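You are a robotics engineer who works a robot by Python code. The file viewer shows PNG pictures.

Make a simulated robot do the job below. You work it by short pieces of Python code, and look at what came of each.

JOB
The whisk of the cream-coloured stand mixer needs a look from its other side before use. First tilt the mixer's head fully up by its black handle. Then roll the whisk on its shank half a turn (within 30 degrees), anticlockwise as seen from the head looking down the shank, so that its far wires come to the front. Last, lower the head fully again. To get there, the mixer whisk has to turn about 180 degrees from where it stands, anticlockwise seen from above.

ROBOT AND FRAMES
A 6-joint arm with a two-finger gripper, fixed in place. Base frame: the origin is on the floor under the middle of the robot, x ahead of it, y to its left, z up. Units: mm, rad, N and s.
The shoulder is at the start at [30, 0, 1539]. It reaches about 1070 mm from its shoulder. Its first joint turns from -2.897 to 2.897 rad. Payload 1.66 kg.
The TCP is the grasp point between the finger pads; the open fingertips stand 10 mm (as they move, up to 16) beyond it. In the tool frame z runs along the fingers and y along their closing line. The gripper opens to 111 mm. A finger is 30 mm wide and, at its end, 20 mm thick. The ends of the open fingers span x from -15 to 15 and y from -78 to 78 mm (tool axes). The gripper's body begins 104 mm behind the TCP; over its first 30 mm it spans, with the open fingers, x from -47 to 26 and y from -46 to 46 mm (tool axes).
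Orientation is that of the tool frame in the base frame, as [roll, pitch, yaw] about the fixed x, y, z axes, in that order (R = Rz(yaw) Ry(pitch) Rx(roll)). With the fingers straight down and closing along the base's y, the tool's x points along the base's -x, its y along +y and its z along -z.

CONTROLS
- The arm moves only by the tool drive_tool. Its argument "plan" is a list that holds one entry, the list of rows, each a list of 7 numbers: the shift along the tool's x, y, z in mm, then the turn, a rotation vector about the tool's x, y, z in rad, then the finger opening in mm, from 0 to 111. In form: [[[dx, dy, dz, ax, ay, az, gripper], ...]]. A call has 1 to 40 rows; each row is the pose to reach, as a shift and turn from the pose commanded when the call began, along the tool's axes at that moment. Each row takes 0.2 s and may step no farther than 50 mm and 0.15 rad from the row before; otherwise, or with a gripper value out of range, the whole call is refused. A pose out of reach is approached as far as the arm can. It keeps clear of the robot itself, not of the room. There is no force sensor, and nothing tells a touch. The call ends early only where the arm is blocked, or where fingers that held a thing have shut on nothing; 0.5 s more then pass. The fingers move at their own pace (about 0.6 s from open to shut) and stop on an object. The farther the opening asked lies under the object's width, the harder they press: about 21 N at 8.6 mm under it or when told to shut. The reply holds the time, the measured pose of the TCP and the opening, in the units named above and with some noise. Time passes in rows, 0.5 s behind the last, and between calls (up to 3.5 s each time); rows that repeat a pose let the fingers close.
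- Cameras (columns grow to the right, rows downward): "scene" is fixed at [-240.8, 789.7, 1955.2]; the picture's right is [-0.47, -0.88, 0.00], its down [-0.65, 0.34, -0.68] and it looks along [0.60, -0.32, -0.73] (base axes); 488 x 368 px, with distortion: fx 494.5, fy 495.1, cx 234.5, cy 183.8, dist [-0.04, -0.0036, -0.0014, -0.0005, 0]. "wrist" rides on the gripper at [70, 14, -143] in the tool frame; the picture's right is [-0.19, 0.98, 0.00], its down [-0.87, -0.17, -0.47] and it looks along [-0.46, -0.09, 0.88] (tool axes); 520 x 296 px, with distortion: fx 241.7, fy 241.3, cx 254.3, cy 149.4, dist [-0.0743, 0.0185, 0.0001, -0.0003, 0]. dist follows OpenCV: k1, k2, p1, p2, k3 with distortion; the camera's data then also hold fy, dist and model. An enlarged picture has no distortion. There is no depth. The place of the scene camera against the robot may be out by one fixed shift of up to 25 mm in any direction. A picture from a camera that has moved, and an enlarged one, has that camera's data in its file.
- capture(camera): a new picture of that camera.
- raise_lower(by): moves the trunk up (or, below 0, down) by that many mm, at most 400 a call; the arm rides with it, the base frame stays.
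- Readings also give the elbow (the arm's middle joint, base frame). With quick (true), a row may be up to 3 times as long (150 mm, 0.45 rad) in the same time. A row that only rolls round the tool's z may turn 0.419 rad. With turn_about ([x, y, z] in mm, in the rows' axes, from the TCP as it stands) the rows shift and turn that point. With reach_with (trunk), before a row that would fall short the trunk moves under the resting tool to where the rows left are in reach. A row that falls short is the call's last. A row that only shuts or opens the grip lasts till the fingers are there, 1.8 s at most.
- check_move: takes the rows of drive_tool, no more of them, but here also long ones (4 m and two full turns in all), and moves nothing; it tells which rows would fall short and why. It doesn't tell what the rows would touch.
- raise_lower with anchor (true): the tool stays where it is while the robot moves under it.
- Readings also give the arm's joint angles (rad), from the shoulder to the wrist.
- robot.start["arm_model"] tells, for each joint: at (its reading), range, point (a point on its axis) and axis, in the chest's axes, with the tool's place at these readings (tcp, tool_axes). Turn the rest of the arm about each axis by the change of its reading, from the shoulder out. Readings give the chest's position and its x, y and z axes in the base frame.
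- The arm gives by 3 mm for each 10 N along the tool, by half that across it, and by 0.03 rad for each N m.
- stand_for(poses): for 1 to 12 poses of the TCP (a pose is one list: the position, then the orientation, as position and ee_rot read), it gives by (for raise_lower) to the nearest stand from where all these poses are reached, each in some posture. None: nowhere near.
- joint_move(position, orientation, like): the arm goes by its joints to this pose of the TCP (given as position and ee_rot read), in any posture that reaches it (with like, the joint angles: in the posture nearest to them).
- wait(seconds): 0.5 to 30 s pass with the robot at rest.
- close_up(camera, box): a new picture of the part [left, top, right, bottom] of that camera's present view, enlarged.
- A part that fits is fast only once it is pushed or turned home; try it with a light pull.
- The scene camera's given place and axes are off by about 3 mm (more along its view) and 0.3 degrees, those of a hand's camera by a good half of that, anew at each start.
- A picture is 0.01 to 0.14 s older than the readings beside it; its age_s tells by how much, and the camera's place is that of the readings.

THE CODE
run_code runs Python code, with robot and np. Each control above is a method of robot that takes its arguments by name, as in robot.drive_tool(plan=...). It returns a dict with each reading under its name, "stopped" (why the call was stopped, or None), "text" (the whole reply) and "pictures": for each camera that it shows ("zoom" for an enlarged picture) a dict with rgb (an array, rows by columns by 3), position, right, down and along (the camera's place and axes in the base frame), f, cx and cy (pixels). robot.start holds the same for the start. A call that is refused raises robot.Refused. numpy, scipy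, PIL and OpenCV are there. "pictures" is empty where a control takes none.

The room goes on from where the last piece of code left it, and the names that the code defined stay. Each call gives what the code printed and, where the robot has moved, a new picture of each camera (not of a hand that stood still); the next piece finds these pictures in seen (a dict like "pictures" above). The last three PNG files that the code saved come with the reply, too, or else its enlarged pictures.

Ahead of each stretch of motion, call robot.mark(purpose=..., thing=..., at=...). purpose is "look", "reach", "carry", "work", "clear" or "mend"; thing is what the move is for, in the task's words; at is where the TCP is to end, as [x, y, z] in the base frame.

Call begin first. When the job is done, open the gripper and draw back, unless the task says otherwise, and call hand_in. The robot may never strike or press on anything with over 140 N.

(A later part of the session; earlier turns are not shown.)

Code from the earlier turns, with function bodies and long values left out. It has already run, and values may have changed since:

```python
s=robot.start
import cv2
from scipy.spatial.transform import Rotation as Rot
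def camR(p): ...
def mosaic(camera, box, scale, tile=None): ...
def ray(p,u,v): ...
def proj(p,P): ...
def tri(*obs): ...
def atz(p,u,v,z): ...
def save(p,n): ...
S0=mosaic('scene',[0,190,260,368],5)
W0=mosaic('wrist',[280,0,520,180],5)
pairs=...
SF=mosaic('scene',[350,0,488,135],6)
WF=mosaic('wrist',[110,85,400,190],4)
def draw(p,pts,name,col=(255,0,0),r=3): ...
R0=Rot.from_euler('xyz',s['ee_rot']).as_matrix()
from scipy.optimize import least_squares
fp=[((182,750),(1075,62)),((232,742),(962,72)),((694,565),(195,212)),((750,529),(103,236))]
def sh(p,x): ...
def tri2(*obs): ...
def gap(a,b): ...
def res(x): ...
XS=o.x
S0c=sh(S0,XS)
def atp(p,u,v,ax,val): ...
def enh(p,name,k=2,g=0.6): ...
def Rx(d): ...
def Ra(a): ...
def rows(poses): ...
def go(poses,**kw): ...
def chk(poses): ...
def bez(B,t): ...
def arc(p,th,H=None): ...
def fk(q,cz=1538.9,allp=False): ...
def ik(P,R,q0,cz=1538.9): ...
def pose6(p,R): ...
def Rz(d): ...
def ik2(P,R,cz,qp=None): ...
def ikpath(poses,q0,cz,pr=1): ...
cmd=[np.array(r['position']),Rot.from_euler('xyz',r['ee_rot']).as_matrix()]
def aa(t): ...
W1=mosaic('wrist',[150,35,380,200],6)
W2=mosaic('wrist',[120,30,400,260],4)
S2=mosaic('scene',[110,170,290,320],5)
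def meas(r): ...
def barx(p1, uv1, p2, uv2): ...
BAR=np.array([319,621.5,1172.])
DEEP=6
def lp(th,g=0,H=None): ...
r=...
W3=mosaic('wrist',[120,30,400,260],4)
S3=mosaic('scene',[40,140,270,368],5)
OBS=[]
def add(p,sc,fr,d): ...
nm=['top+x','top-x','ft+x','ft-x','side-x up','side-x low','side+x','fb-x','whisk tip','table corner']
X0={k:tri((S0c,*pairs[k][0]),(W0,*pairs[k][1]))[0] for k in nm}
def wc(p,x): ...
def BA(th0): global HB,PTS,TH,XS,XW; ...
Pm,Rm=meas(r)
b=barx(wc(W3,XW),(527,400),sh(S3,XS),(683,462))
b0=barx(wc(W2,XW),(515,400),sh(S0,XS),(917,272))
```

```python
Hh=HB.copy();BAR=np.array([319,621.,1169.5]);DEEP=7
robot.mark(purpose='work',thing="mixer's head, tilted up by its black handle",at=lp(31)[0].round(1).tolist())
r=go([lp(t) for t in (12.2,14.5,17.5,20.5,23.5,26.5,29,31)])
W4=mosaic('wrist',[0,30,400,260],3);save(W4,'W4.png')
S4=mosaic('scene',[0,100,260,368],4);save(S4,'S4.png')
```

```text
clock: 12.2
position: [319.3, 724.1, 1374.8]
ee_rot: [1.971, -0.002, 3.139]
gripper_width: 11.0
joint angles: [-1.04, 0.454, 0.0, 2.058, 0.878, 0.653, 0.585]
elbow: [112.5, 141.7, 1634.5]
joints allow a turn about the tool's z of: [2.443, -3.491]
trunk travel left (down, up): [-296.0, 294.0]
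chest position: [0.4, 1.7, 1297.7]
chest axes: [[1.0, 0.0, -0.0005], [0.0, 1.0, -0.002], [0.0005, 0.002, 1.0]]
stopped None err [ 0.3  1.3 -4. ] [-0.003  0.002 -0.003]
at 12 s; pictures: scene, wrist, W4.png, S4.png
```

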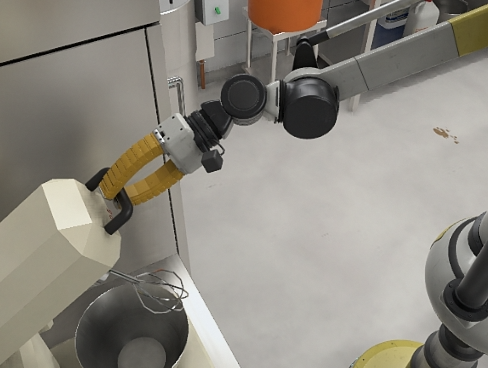

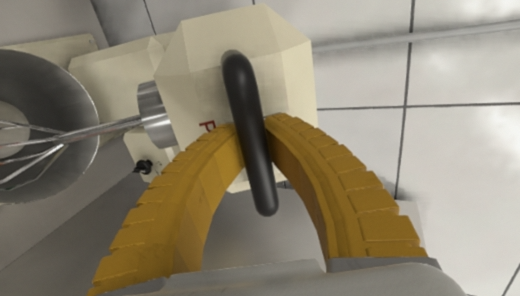

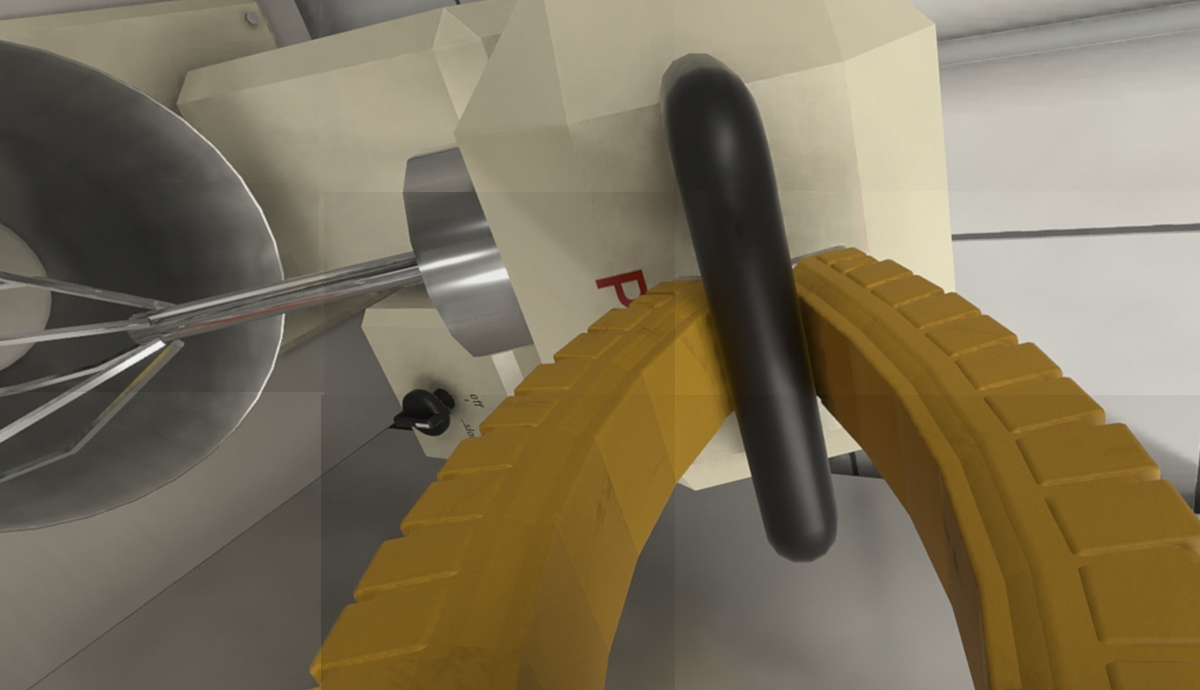

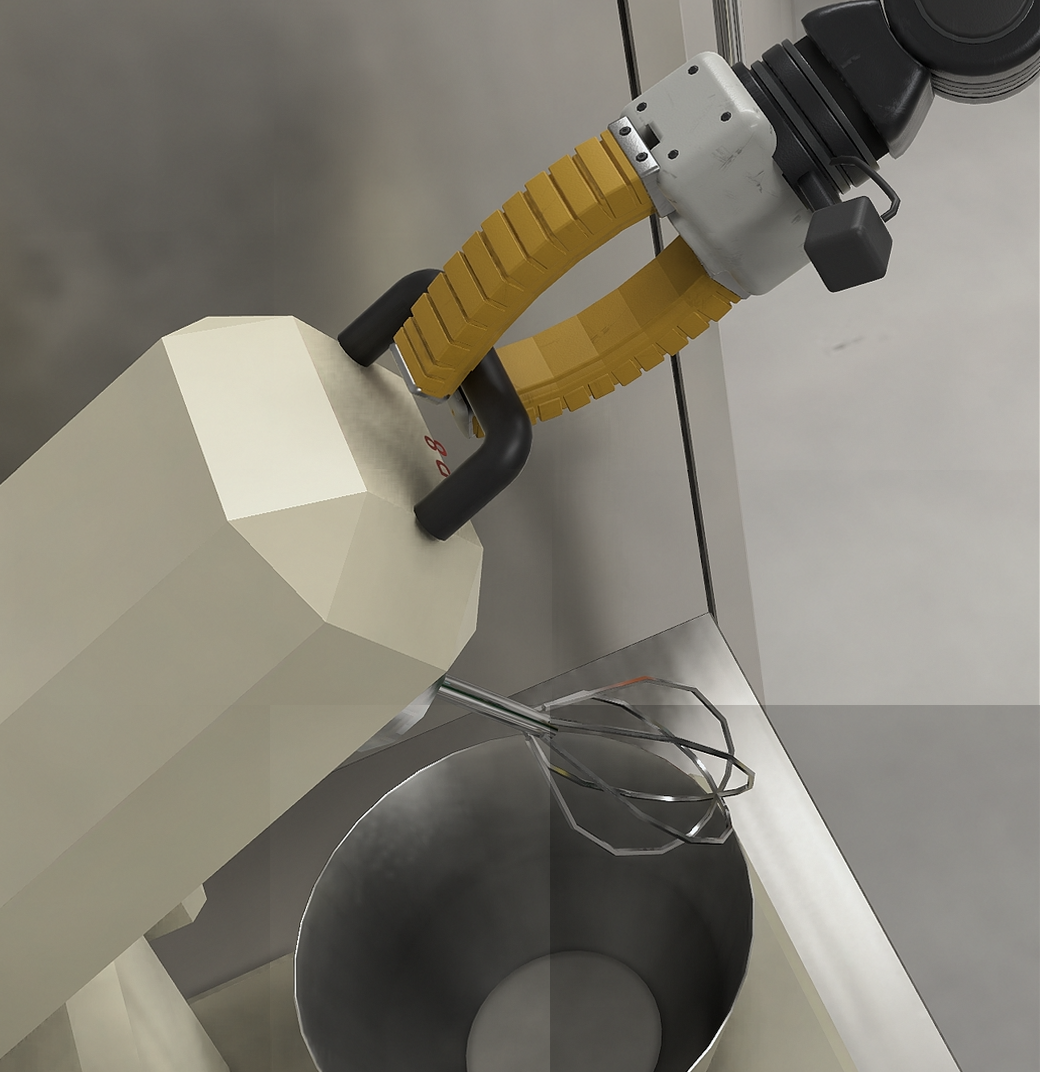

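```python
add(S4,1,2,{'top+x':(162,338),'top-x':(228,520),'ft+x':(293,316),'ft-x':(366,491),'side-x up':(324,621),'side-x low':(447,671),'fb-x':(483,547),'side+x':(208,316),'whisk tip':(717,796)})
add(W4,0,2,{'ft-x':(841,63),'fb-x':(568,123),'top-x':(934,25)})
BA([10.6,30])
Pm,Rm=meas(r)
b=barx(wc(W4,XW),(757,300),sh(S4,XS),(497,400));print(b,Rm.T@(b-Pm))
b0=barx(wc(W2,XW),(515,400),sh(S0,XS),(917,272));print(b0,arc(b0,TH[1],HB))
def lag(r,th):
    Pm,Rm=meas(r);e=Pm-cmd[0];rad=arc(BAR,th)-Hh;rad/=np.linalg.norm(rad);tan=np.array([0,rad[2],-rad[1]])
    return e@tan,e@rad
print(lag(r,31),[ (lp(t,H=HB)[0]-lp(t)[0]).round(1) for t in (31,45,60)])
if np.linalg.norm(HB-Hh)<8:
    Hh=HB.copy();th=31
    robot.mark(purpose='work',thing="mixer's head, tilted up by its black handle",at=lp(55)[0].round(1).tolist())
    for t in (34,37,39.7,42.3,45,47.6,50.3,53,55.7,58.5,61.3):
        ps=[lp((th+t)/2),lp(t)]
        r=robot.drive_tool(plan=[rows(ps)]);cmd[0],cmd[1]=ps[-1][:2];th=t
        l=lag(r,t);print(t,np.round(l,1),r['gripper_width'],r['stopped'],r['chest axes'][2],r['position'])
        if r['stopped'] or l[0]<-6 or abs(l[1])>7 or abs(r['gripper_width']-11)>2.5: break
W5=mosaic('wrist',[0,30,400,260],3);save(W5,'W5.png')
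S5=mosaic('scene',[0,100,260,368],4);save(S5,'S5.png')
```

```text
XS [13.711 12.083 -3.707 -0.002 -0.005 -0.001] XW [-1.694 -0.127  0.53  -0.001  0.001 -0.003] 
H [ 319.    1040.211 1101.853] [1.848 1.65 ] th [10.772 31.288] [0.054 0.124] rms 0.9168421999606563 6.05421256489002
[ 319.     716.044 1378.226] [ 0.286  0.016 -8.755]
[ 319.     621.764 1169.21 ] [ 319.     717.602 1376.731]
(np.float64(-2.2182585845135048), np.float64(-3.5187804564438503)) [array([ 0. , -0.6, -5.7]), array([ 0. , -1.9, -8. ]), array([  0. ,  -3.8, -10.1])]
at 12 s; pictures: W5.png, S5.png
```

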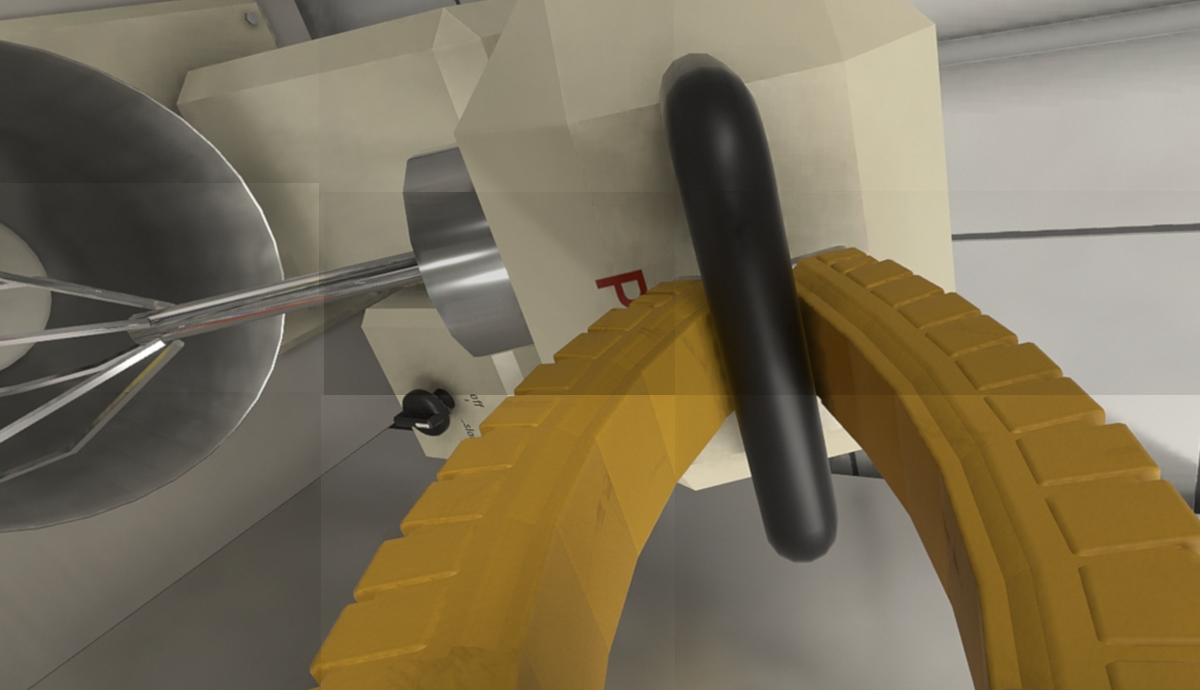

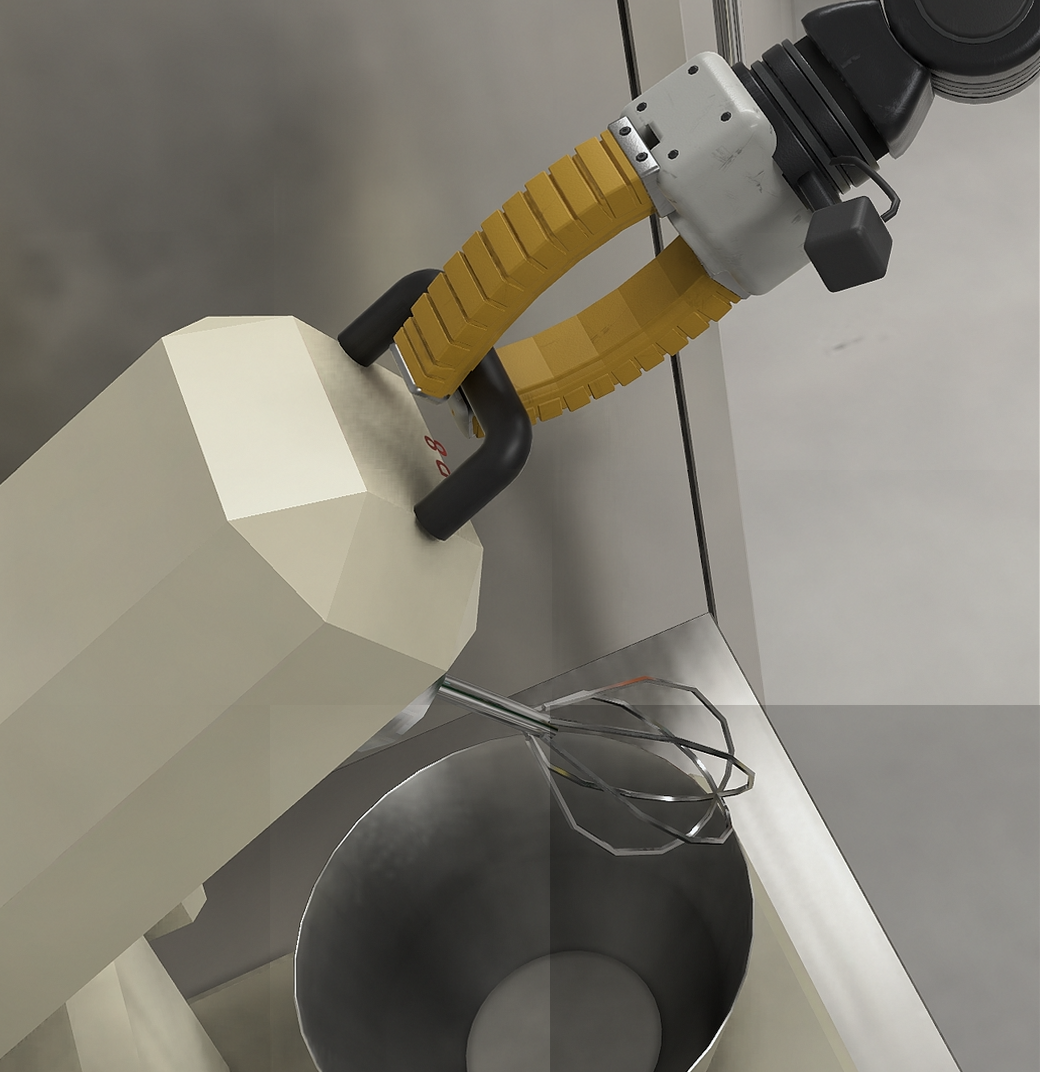

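```python
Hh=HB.copy();th=31.5;DEEP=8
robot.mark(purpose='work',thing="mixer's head, tilted up by its black handle",at=lp(55)[0].round(1).tolist())
for t in (34.3,37.2,40,42.7,45.3,48,50.7,53.4,56,58.8,61.5):
    ps=[lp((th+t)/2),lp(t)]
    r=robot.drive_tool(plan=[rows(ps)]);cmd[0],cmd[1]=ps[-1][:2];th=t
    l=lag(r,t);print(t,np.round(l,1),r['gripper_width'],r['stopped'],r['chest axes'][2],r['position'])
    if r['stopped'] or l[0]<-5.5 or abs(l[1])>7 or abs(r['gripper_width']-11)>2.5: break
W5=mosaic('wrist',[0,30,400,260],3);save(W5,'W5.png')
S5=mosaic('scene',[0,100,260,368],4);save(S5,'S5.png')
```

```text
34.3 [-0.8 -1.4] 9.4 None [0.0005, 0.0015, 1.0] [318.3, 739.8, 1389.2]
37.2 [-1.5 -3.7] 6.2 None [0.0007, 0.0018, 1.0] [319.8, 755.9, 1402.2]
at 14 s; pictures: scene, wrist, W5.png, S5.png
```

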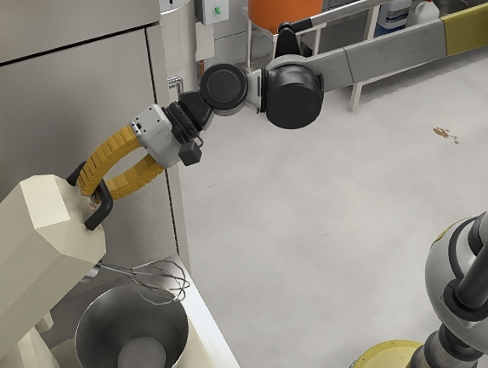

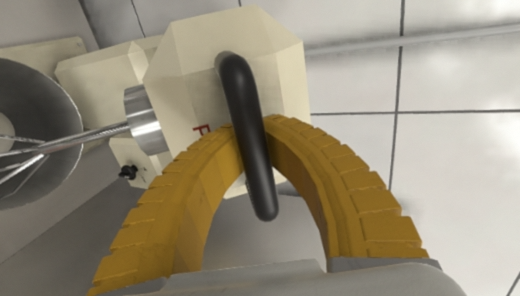

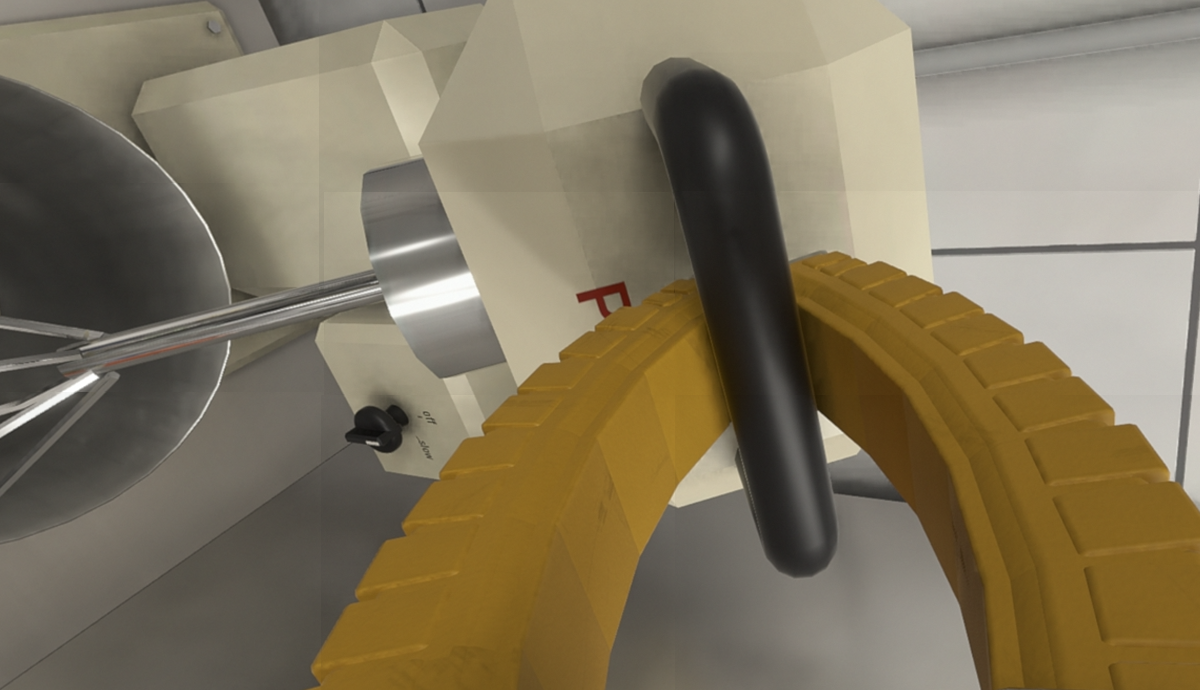

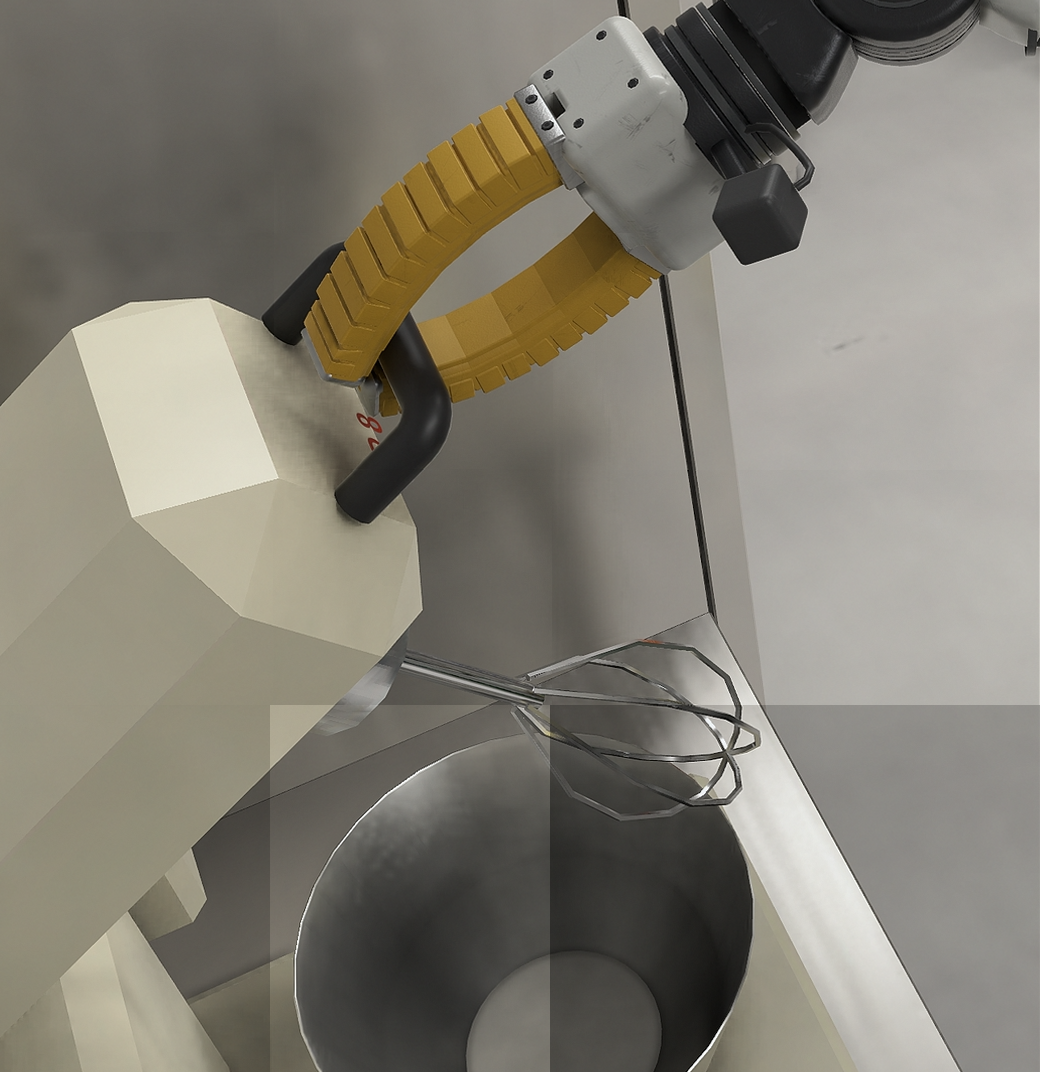

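```python
add(S5,1,3,{'top+x':(72,329),'top-x':(133,517),'ft+x':(209,298),'ft-x':(277,478),'side-x up':(241,616),'side-x low':(385,656),'fb-x':(416,527),'side+x':(131,302),'whisk tip':(730,752)})
add(W5,0,3,{'ft-x':(827,64),'fb-x':(546,131),'top-x':(910,28)})
BA([10.6,31,37])
Pm,Rm=meas(r)
b=barx(wc(W5,XW),(751,300),sh(S5,XS),(420,370));print(b,Rm.T@(b-Pm))
DEEP=9
for t in (40,42.7,45.3,48,50.7,53.4,56,58.8,61.5):
    ps=[lp((th+t)/2),lp(t)]
    r=robot.drive_tool(plan=[rows(ps)]);cmd[0],cmd[1]=ps[-1][:2];th=t
    l=lag(r,t);print(t,np.round(l,1),r['gripper_width'],r['stopped'],r['chest axes'][2],r['position'])
    if r['stopped'] or l[0]<-4.5 or abs(l[1])>8 or not 0.5<r['gripper_width']<14: break
W6=mosaic('wrist',[0,30,400,260],3);save(W6,'W6.png')
S6=mosaic('scene',[0,100,260,368],4);save(S6,'S6.png')
```

```text
XS [13.65  11.682 -3.711 -0.002 -0.005 -0.   ] XW [-1.371 -0.203  0.521 -0.002  0.001 -0.003] 
H [ 319.    1039.038 1102.819] [1.558 1.572] th [10.797 31.388 36.659] [0.05  0.106 0.122] rms 0.9177116875615442 6.385701733858409
[ 319.     740.716 1407.385] [  0.817  -1.464 -15.977]
40 [-1.2 -3.5] 3.8 None [0.0007, 0.0019, 1.0] [319.8, 772.1, 1415.9]
42.7 [ 1.  -3.4] 3.1 None [0.0005, 0.0022, 1.0] [319.6, 789.0, 1429.9]
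45.3 [-1.2 -3.9] 3.1 None [0.0007, 0.0021, 1.0] [318.7, 802.8, 1439.6]
48 [-0.4 -2.6] 3.1 None [0.0007, 0.0022, 1.0] [318.8, 819.1, 1452.2]
50.7 [-1.1 -8.7] 3.1 None [0.0008, 0.0022, 1.0] [320.8, 838.4, 1456.8]
at 18 s; pictures: scene, wrist, W6.png, S6.png
```

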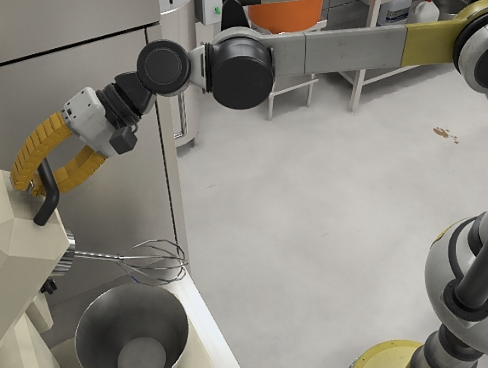

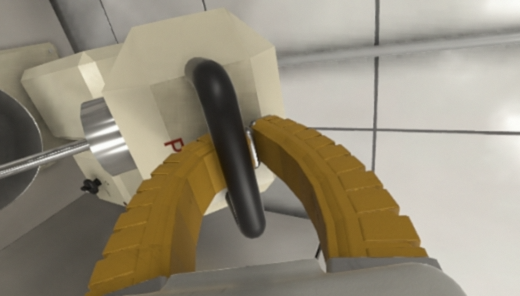

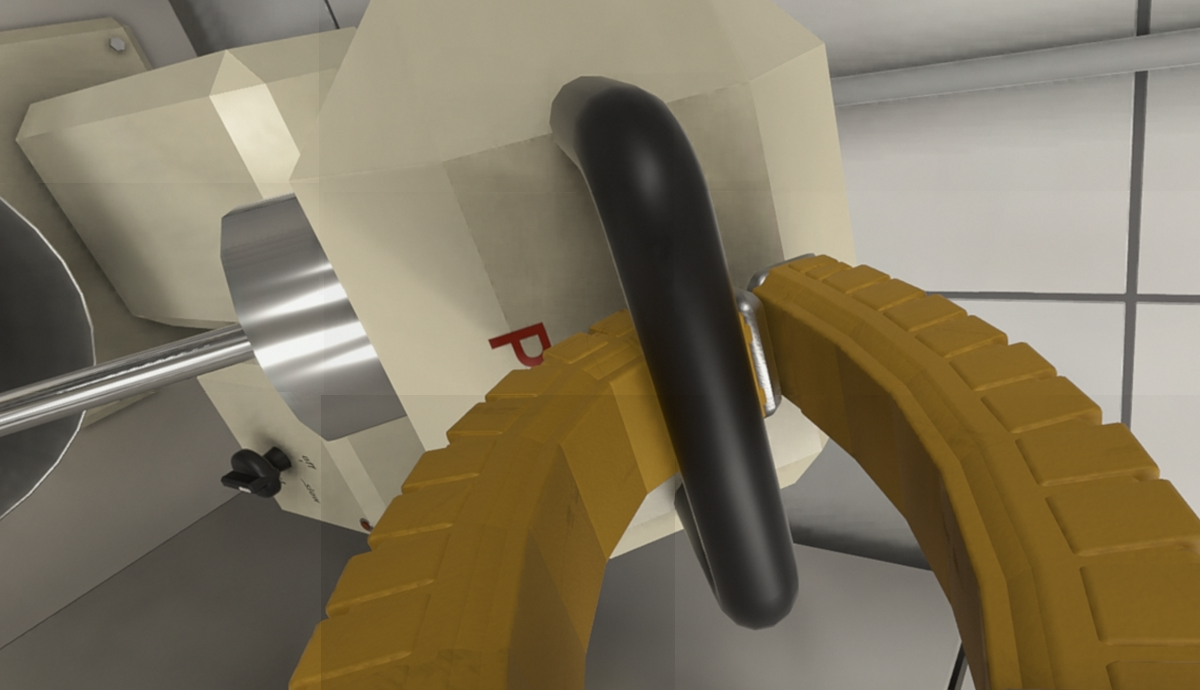

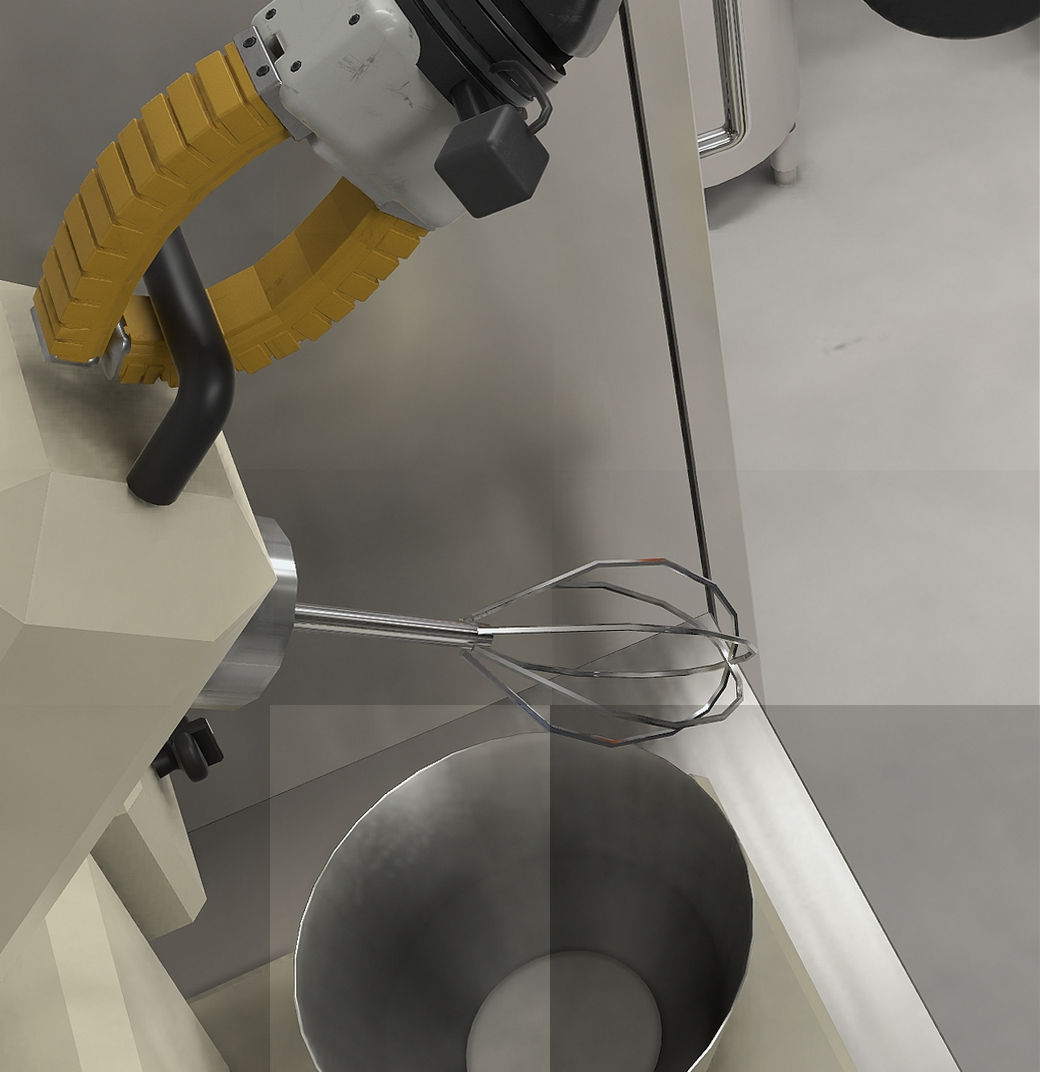

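```python
print(r['text'])
add(S6,1,4,{'ft-x':(50,472),'side-x up':(26,623),'side-x low':(215,641),'fb-x':(232,498),'whisk tip':(731,660)})
add(W6,0,4,{'ft-x':(747,83),'fb-x':(444,163),'top-x':(824,43)})
BA([10.6,31,37,48])
Pm,Rm=meas(r)
b=barx(wc(W6,XW),(680,300),sh(S6,XS),(190,318));print(b,Rm.T@(b-Pm), arc(BAR,TH[-1],HB))
print(Pm-cmd[0],Rm.T@(Pm-cmd[0]),Rot.from_matrix(Rm@cmd[1].T).as_rotvec())
print(ik2(cmd[0],cmd[1],1299))
print(robot.capture(camera='scene')['text'])
```

```text
clock: 18.3
position: [320.8, 838.4, 1456.8]
ee_rot: [2.037, -0.005, 3.141]
gripper_width: 3.1
joint angles: [-1.129, 0.668, 0.0, 1.637, 0.707, 0.628, 0.761]
elbow: [128.6, 210.5, 1592.0]
joints allow a turn about the tool's z of: [2.094, -3.665]
trunk travel left (down, up): [-296.0, 294.0]
chest position: [1.6, 1.9, 1298.4]
chest axes: [[1.0, 0.0, -0.0008], [0.0, 1.0, -0.0022], [0.0008, 0.0022, 1.0]]
XS [13.836 11.007 -4.433 -0.    -0.006 -0.001] XW [-0.86  -0.762  1.302 -0.003  0.002 -0.002] 
H [ 319.    1038.873 1103.972] [1.358 1.47 ] th [10.791 31.389 36.663 48.172] [0.047 0.093 0.108 0.14 ] rms 0.9390427661428393 6.416684242581317
[ 319.     808.607 1458.943] [  1.793 -11.486 -27.574] [ 319.     809.026 1459.052]
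[ 1.8    3.391 -8.121] [-1.839 -5.722  6.677] [ 0.017  0.005 -0.001]
[-1.133  0.673  0.     1.602  0.68   0.64   0.781]
taken
at 18 s; pictures: none, as the robot has not moved
```

```python
def step(t):
    global r,th
    ps=[lp((th+t)/2),lp(t)]
    r=robot.drive_tool(plan=[rows(ps)]);cmd[0],cmd[1]=ps[-1][:2];th=t
    Pm,Rm=meas(r)
    l=lag(r,t);print(t,np.round(l,1),r['gripper_width'],r['stopped'],r['chest axes'][2],r['position'],Rm.T@(Pm-cmd[0]),Rot.from_matrix(Rm@cmd[1].T).as_rotvec())
step(52.5)
W7=mosaic('wrist',[0,30,400,260],3);save(W7,'W7.png')
S7=mosaic('scene',[0,100,260,368],4);save(S7,'S7.png')
```

```text
52.5 [  0.3 -10.2] 2.1 None [0.0009, 0.0026, 1.0] [319.8, 851.7, 1462.5] [-0.85  -5.697  8.488] [ 0.032  0.006 -0.001]
at 19 s; pictures: scene, wrist, W7.png, S7.png
```

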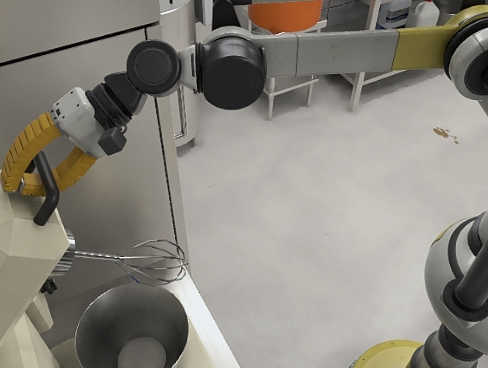

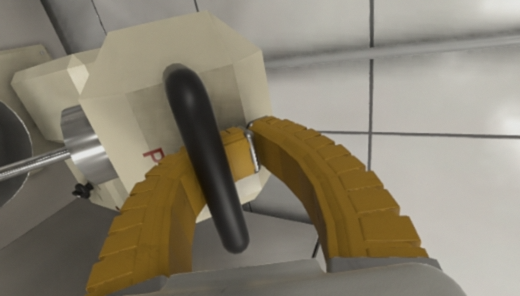

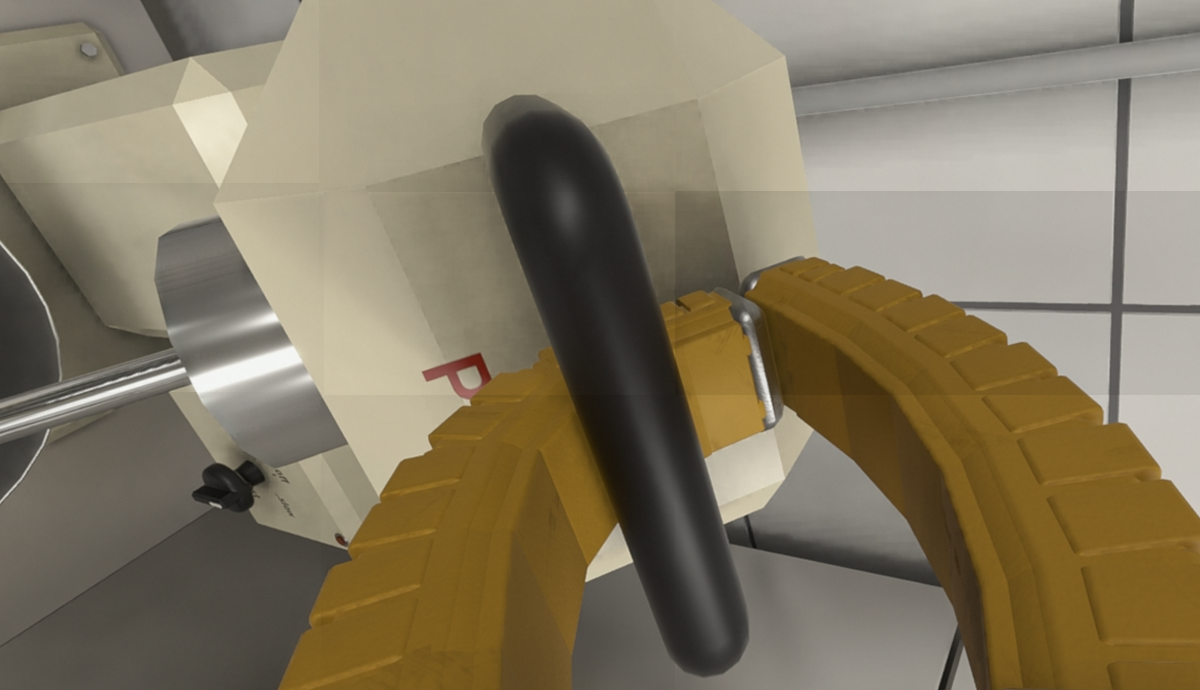

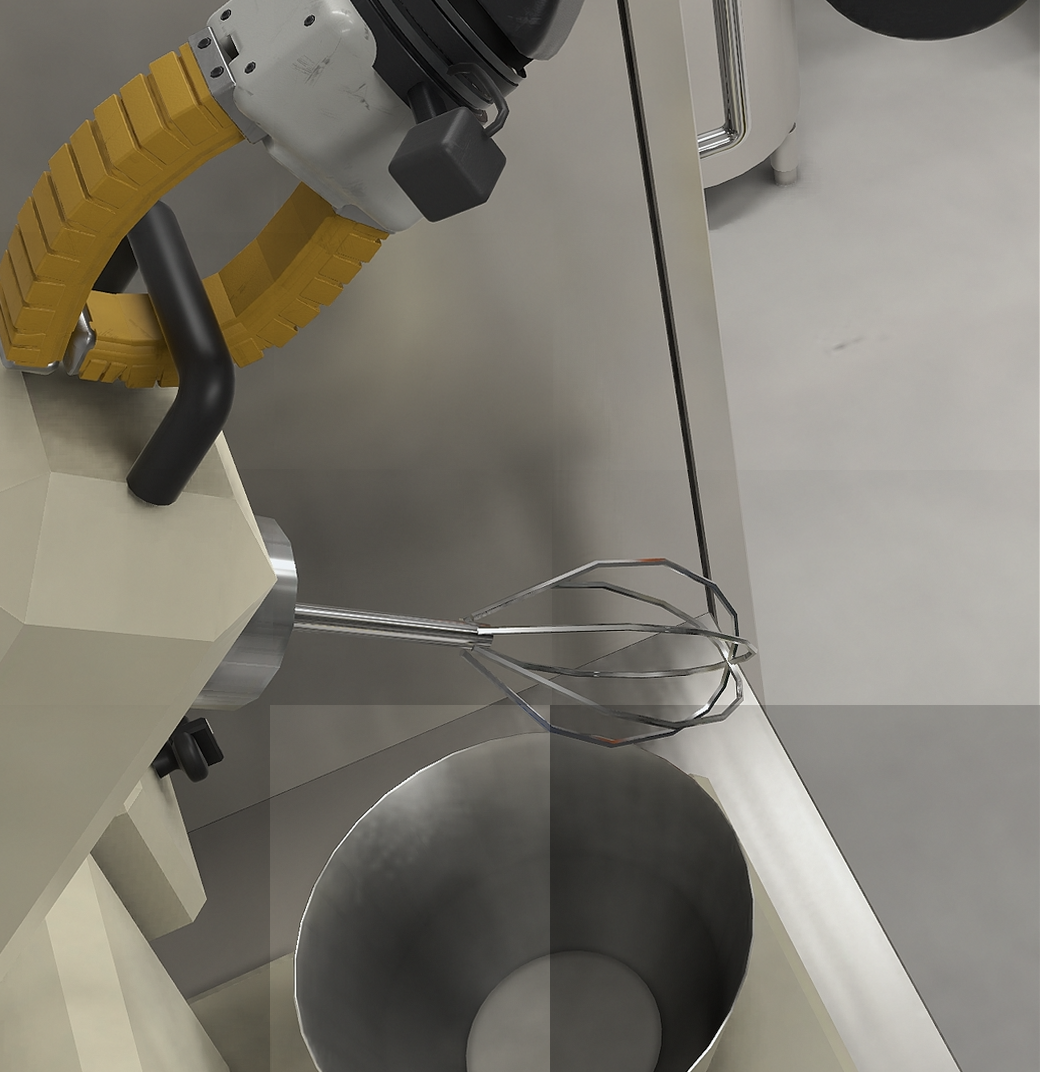

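```python
Cw=np.array([70,14,-143.]);RW=R0.T@camR(s['pictures']['wrist']).T
def toolpt(p,u,v,x=14):
    d=RW@np.array([(u-p['cx'])/p['f'],(v-p['cy'])/p['f'],1]);return (Cw+d*(x-Cw[0])/d[0]).round(1)
print('80',[toolpt(W1,*uv) for uv in [(252,592),(215,760),(178,985),(100,603)]])
print('45',[toolpt(W2,*uv) for uv in [(388,393),(340,460),(290,545),(235,680),(200,900),(295,395)]])
print('11',[toolpt(W4,*uv) for uv in [(700,310),(620,380),(560,470),(520,680),(660,283)]])
print('now',[toolpt(W7,*uv) for uv in [(730,320),(680,340),(540,450),(510,560),(510,680)]])
print('bar in cmd',cmd[1].T@(arc(BAR,TH[-1],HB)-cmd[0]))
a=cv2.cvtColor(S6['rgb'][540:760,440:700],cv2.COLOR_RGB2GRAY).astype(float);b=cv2.cvtColor(S7['rgb'][540:760,440:700],cv2.COLOR_RGB2GRAY).astype(float)
print(cv2.phaseCorrelate(a,b))
```

```text
80 [array([ 14. , -38. ,  -0.2]), array([ 14. , -32.5, -37. ]), array([ 14. , -27.1, -67.6]), array([ 14. , -57. ,   4.8])]
45 [array([ 14. , -21.5,   1.3]), array([ 14. , -25.4, -21. ]), array([ 14. , -27.6, -42.9]), array([ 14. , -27.4, -68. ]), array([ 14. , -22.6, -94.2]), array([ 14. , -38.7,   8.2])]
11 [array([ 14. ,  -9.6, -11.6]), array([ 14. , -21.8, -35.4]), array([ 14. , -26.3, -59.6]), array([ 14. , -21.3, -94.9]), array([ 14. , -20.2,   7.4])]
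now [array([ 14. ,  -3.2, -18.9]), array([ 14. , -12.4, -23.8]), array([ 14. , -31. , -53.5]), array([ 14. , -28.1, -77.1]), array([ 14. , -22.4, -94.8])]
bar in cmd [  0.    -28.587 -27.344]
((-0.008227608680357434, 0.5027648818537216), 0.9964135327744869)
at 19 s; pictures: none, as the robot has not moved
```

```python
Pc,Rc=cmd[0].copy(),cmd[1].copy()
def rel(dy,dz,g): return (Pc+Rc@np.array([0,dy,dz]),Rc,g)
ps=[rel(0,-1,30),rel(0,-4,50),rel(1,-10,60),rel(2,-14,60),rel(3,-16,60)]
robot.mark(purpose='work',thing="mixer's head, pressed fully up by its black handle",at=ps[-1][0].round(1).tolist())
r=go(ps)
Pm,Rm=meas(r);print(lag(r,48),Rm.T@(Pm-cmd[0]),Rm.T@(arc(BAR,TH[-1],HB)-Pm))
W8=mosaic('wrist',[0,30,400,260],3);save(W8,'W8.png')
S8=mosaic('scene',[0,100,260,368],4);save(S8,'S8.png')
```

```text
clock: 20.2
position: [321.2, 837.2, 1474.6]
ee_rot: [2.043, -0.006, 3.135]
gripper_width: 64.2
joint angles: [-1.129, 0.667, 0.0, 1.581, 0.693, 0.632, 0.773]
elbow: [127.4, 213.0, 1597.4]
joints allow a turn about the tool's z of: [2.094, -3.665]
trunk travel left (down, up): [-296.0, 294.0]
chest position: [0.2, 1.6, 1299.6]
chest axes: [[1.0, 0.0, -0.0006], [0.0, 1.0, -0.0014], [0.0006, 0.0014, 1.0]]
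stopped None err [ 2.2  3.3 -7. ] [ 0.019  0.006 -0.007]
(np.float64(-1.0184490750539592), np.float64(-7.628196212608299)) [-2.22  -4.69   6.095] [  1.921 -26.678 -18.026]
at 20 s; pictures: scene, wrist, W8.png, S8.png
```

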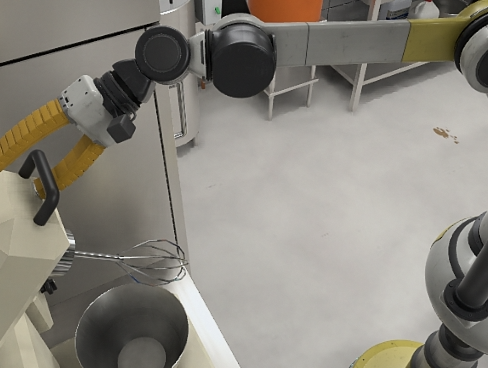

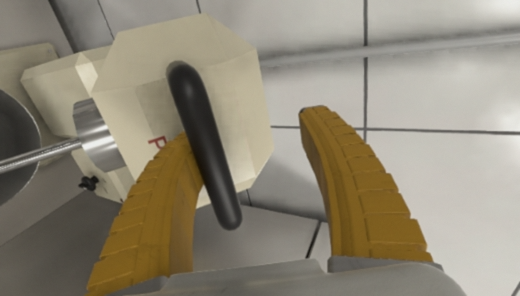

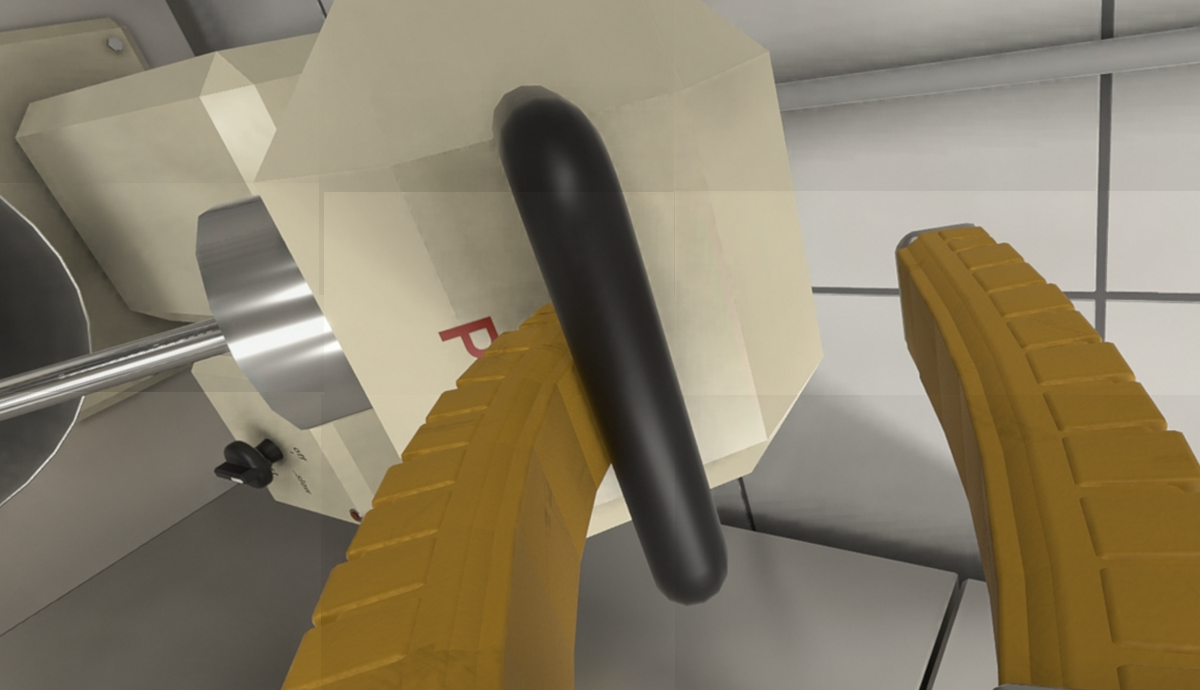

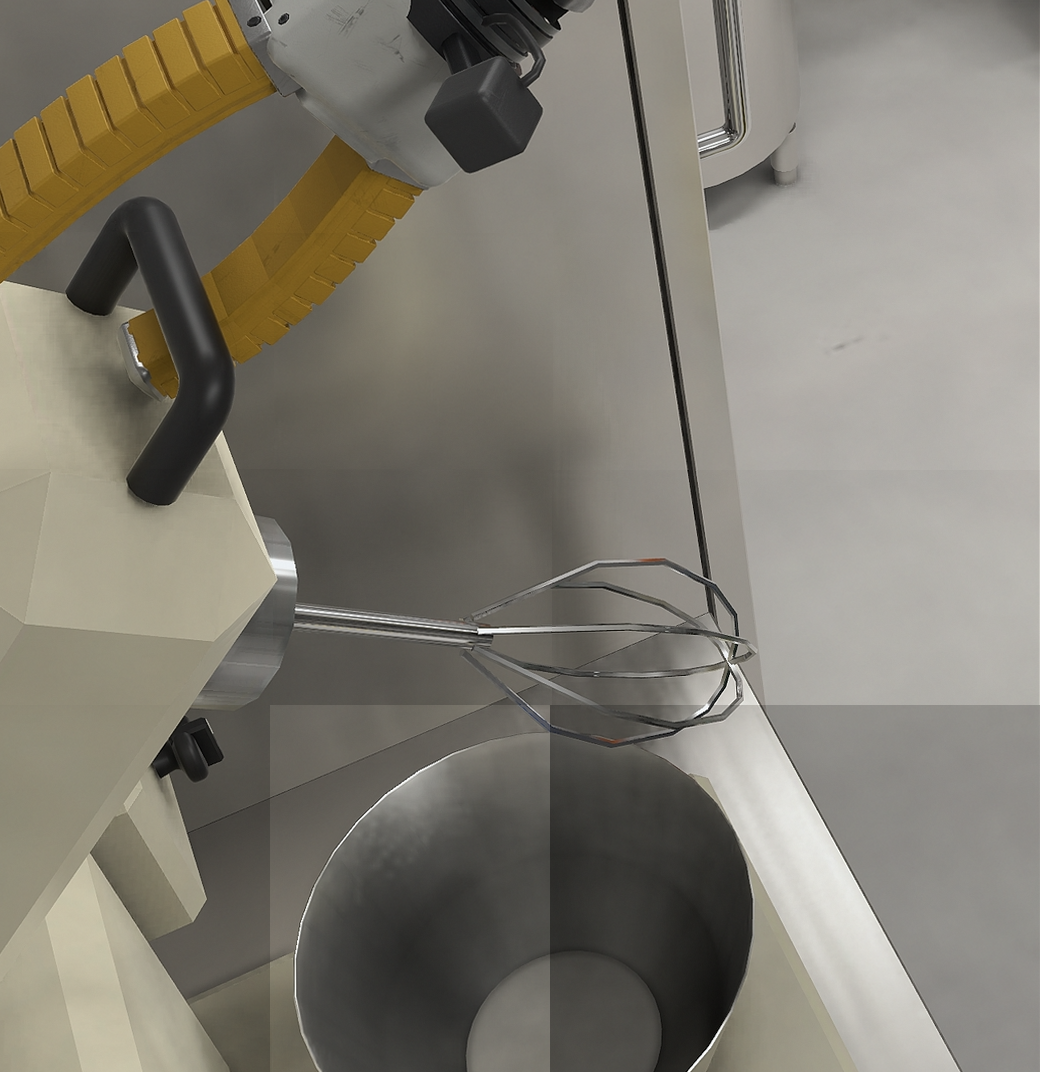

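```python
rad=arc(BAR,48.2)-Hh;rad/=np.linalg.norm(rad);tan=np.array([0,rad[2],-rad[1]])
ps=[(cmd[0]+tan*4-rad*2,cmd[1],60),(cmd[0]+tan*8.5-rad*4,cmd[1],60)]
robot.mark(purpose='work',thing="mixer's head, pressed fully up by its black handle",at=ps[-1][0].round(1).tolist())
r=go(ps)
Pm,Rm=meas(r);print(lag(r,48),Rm.T@(Pm-cmd[0]),Rm.T@(arc(BAR,TH[-1],HB)-Pm))
W9=mosaic('wrist',[0,30,400,260],3);save(W9,'W9.png')
S9=mosaic('scene',[0,100,260,368],4);save(S9,'S9.png')
```

```text
clock: 21.1
position: [319.8, 841.6, 1477.5]
ee_rot: [2.054, -0.005, 3.138]
gripper_width: 66.1
joint angles: [-1.134, 0.689, 0.0, 1.557, 0.679, 0.637, 0.789]
elbow: [132.1, 214.2, 1588.6]
joints allow a turn about the tool's z of: [2.094, -3.665]
trunk travel left (down, up): [-296.0, 294.0]
chest position: [0.3, -0.3, 1298.9]
chest axes: [[1.0, 0.0, -0.0006], [0.0, 1.0, -0.0004], [0.0006, 0.0004, 1.0]]
stopped None err [ 0.8 -1.6 -5.3] [ 0.008  0.005 -0.004]
(np.float64(-4.23495716271815), np.float64(-3.547494706330744)) [-0.832 -5.427  1.005] [  0.591 -31.474 -20.275]
at 22 s; pictures: scene, wrist, W9.png, S9.png
```

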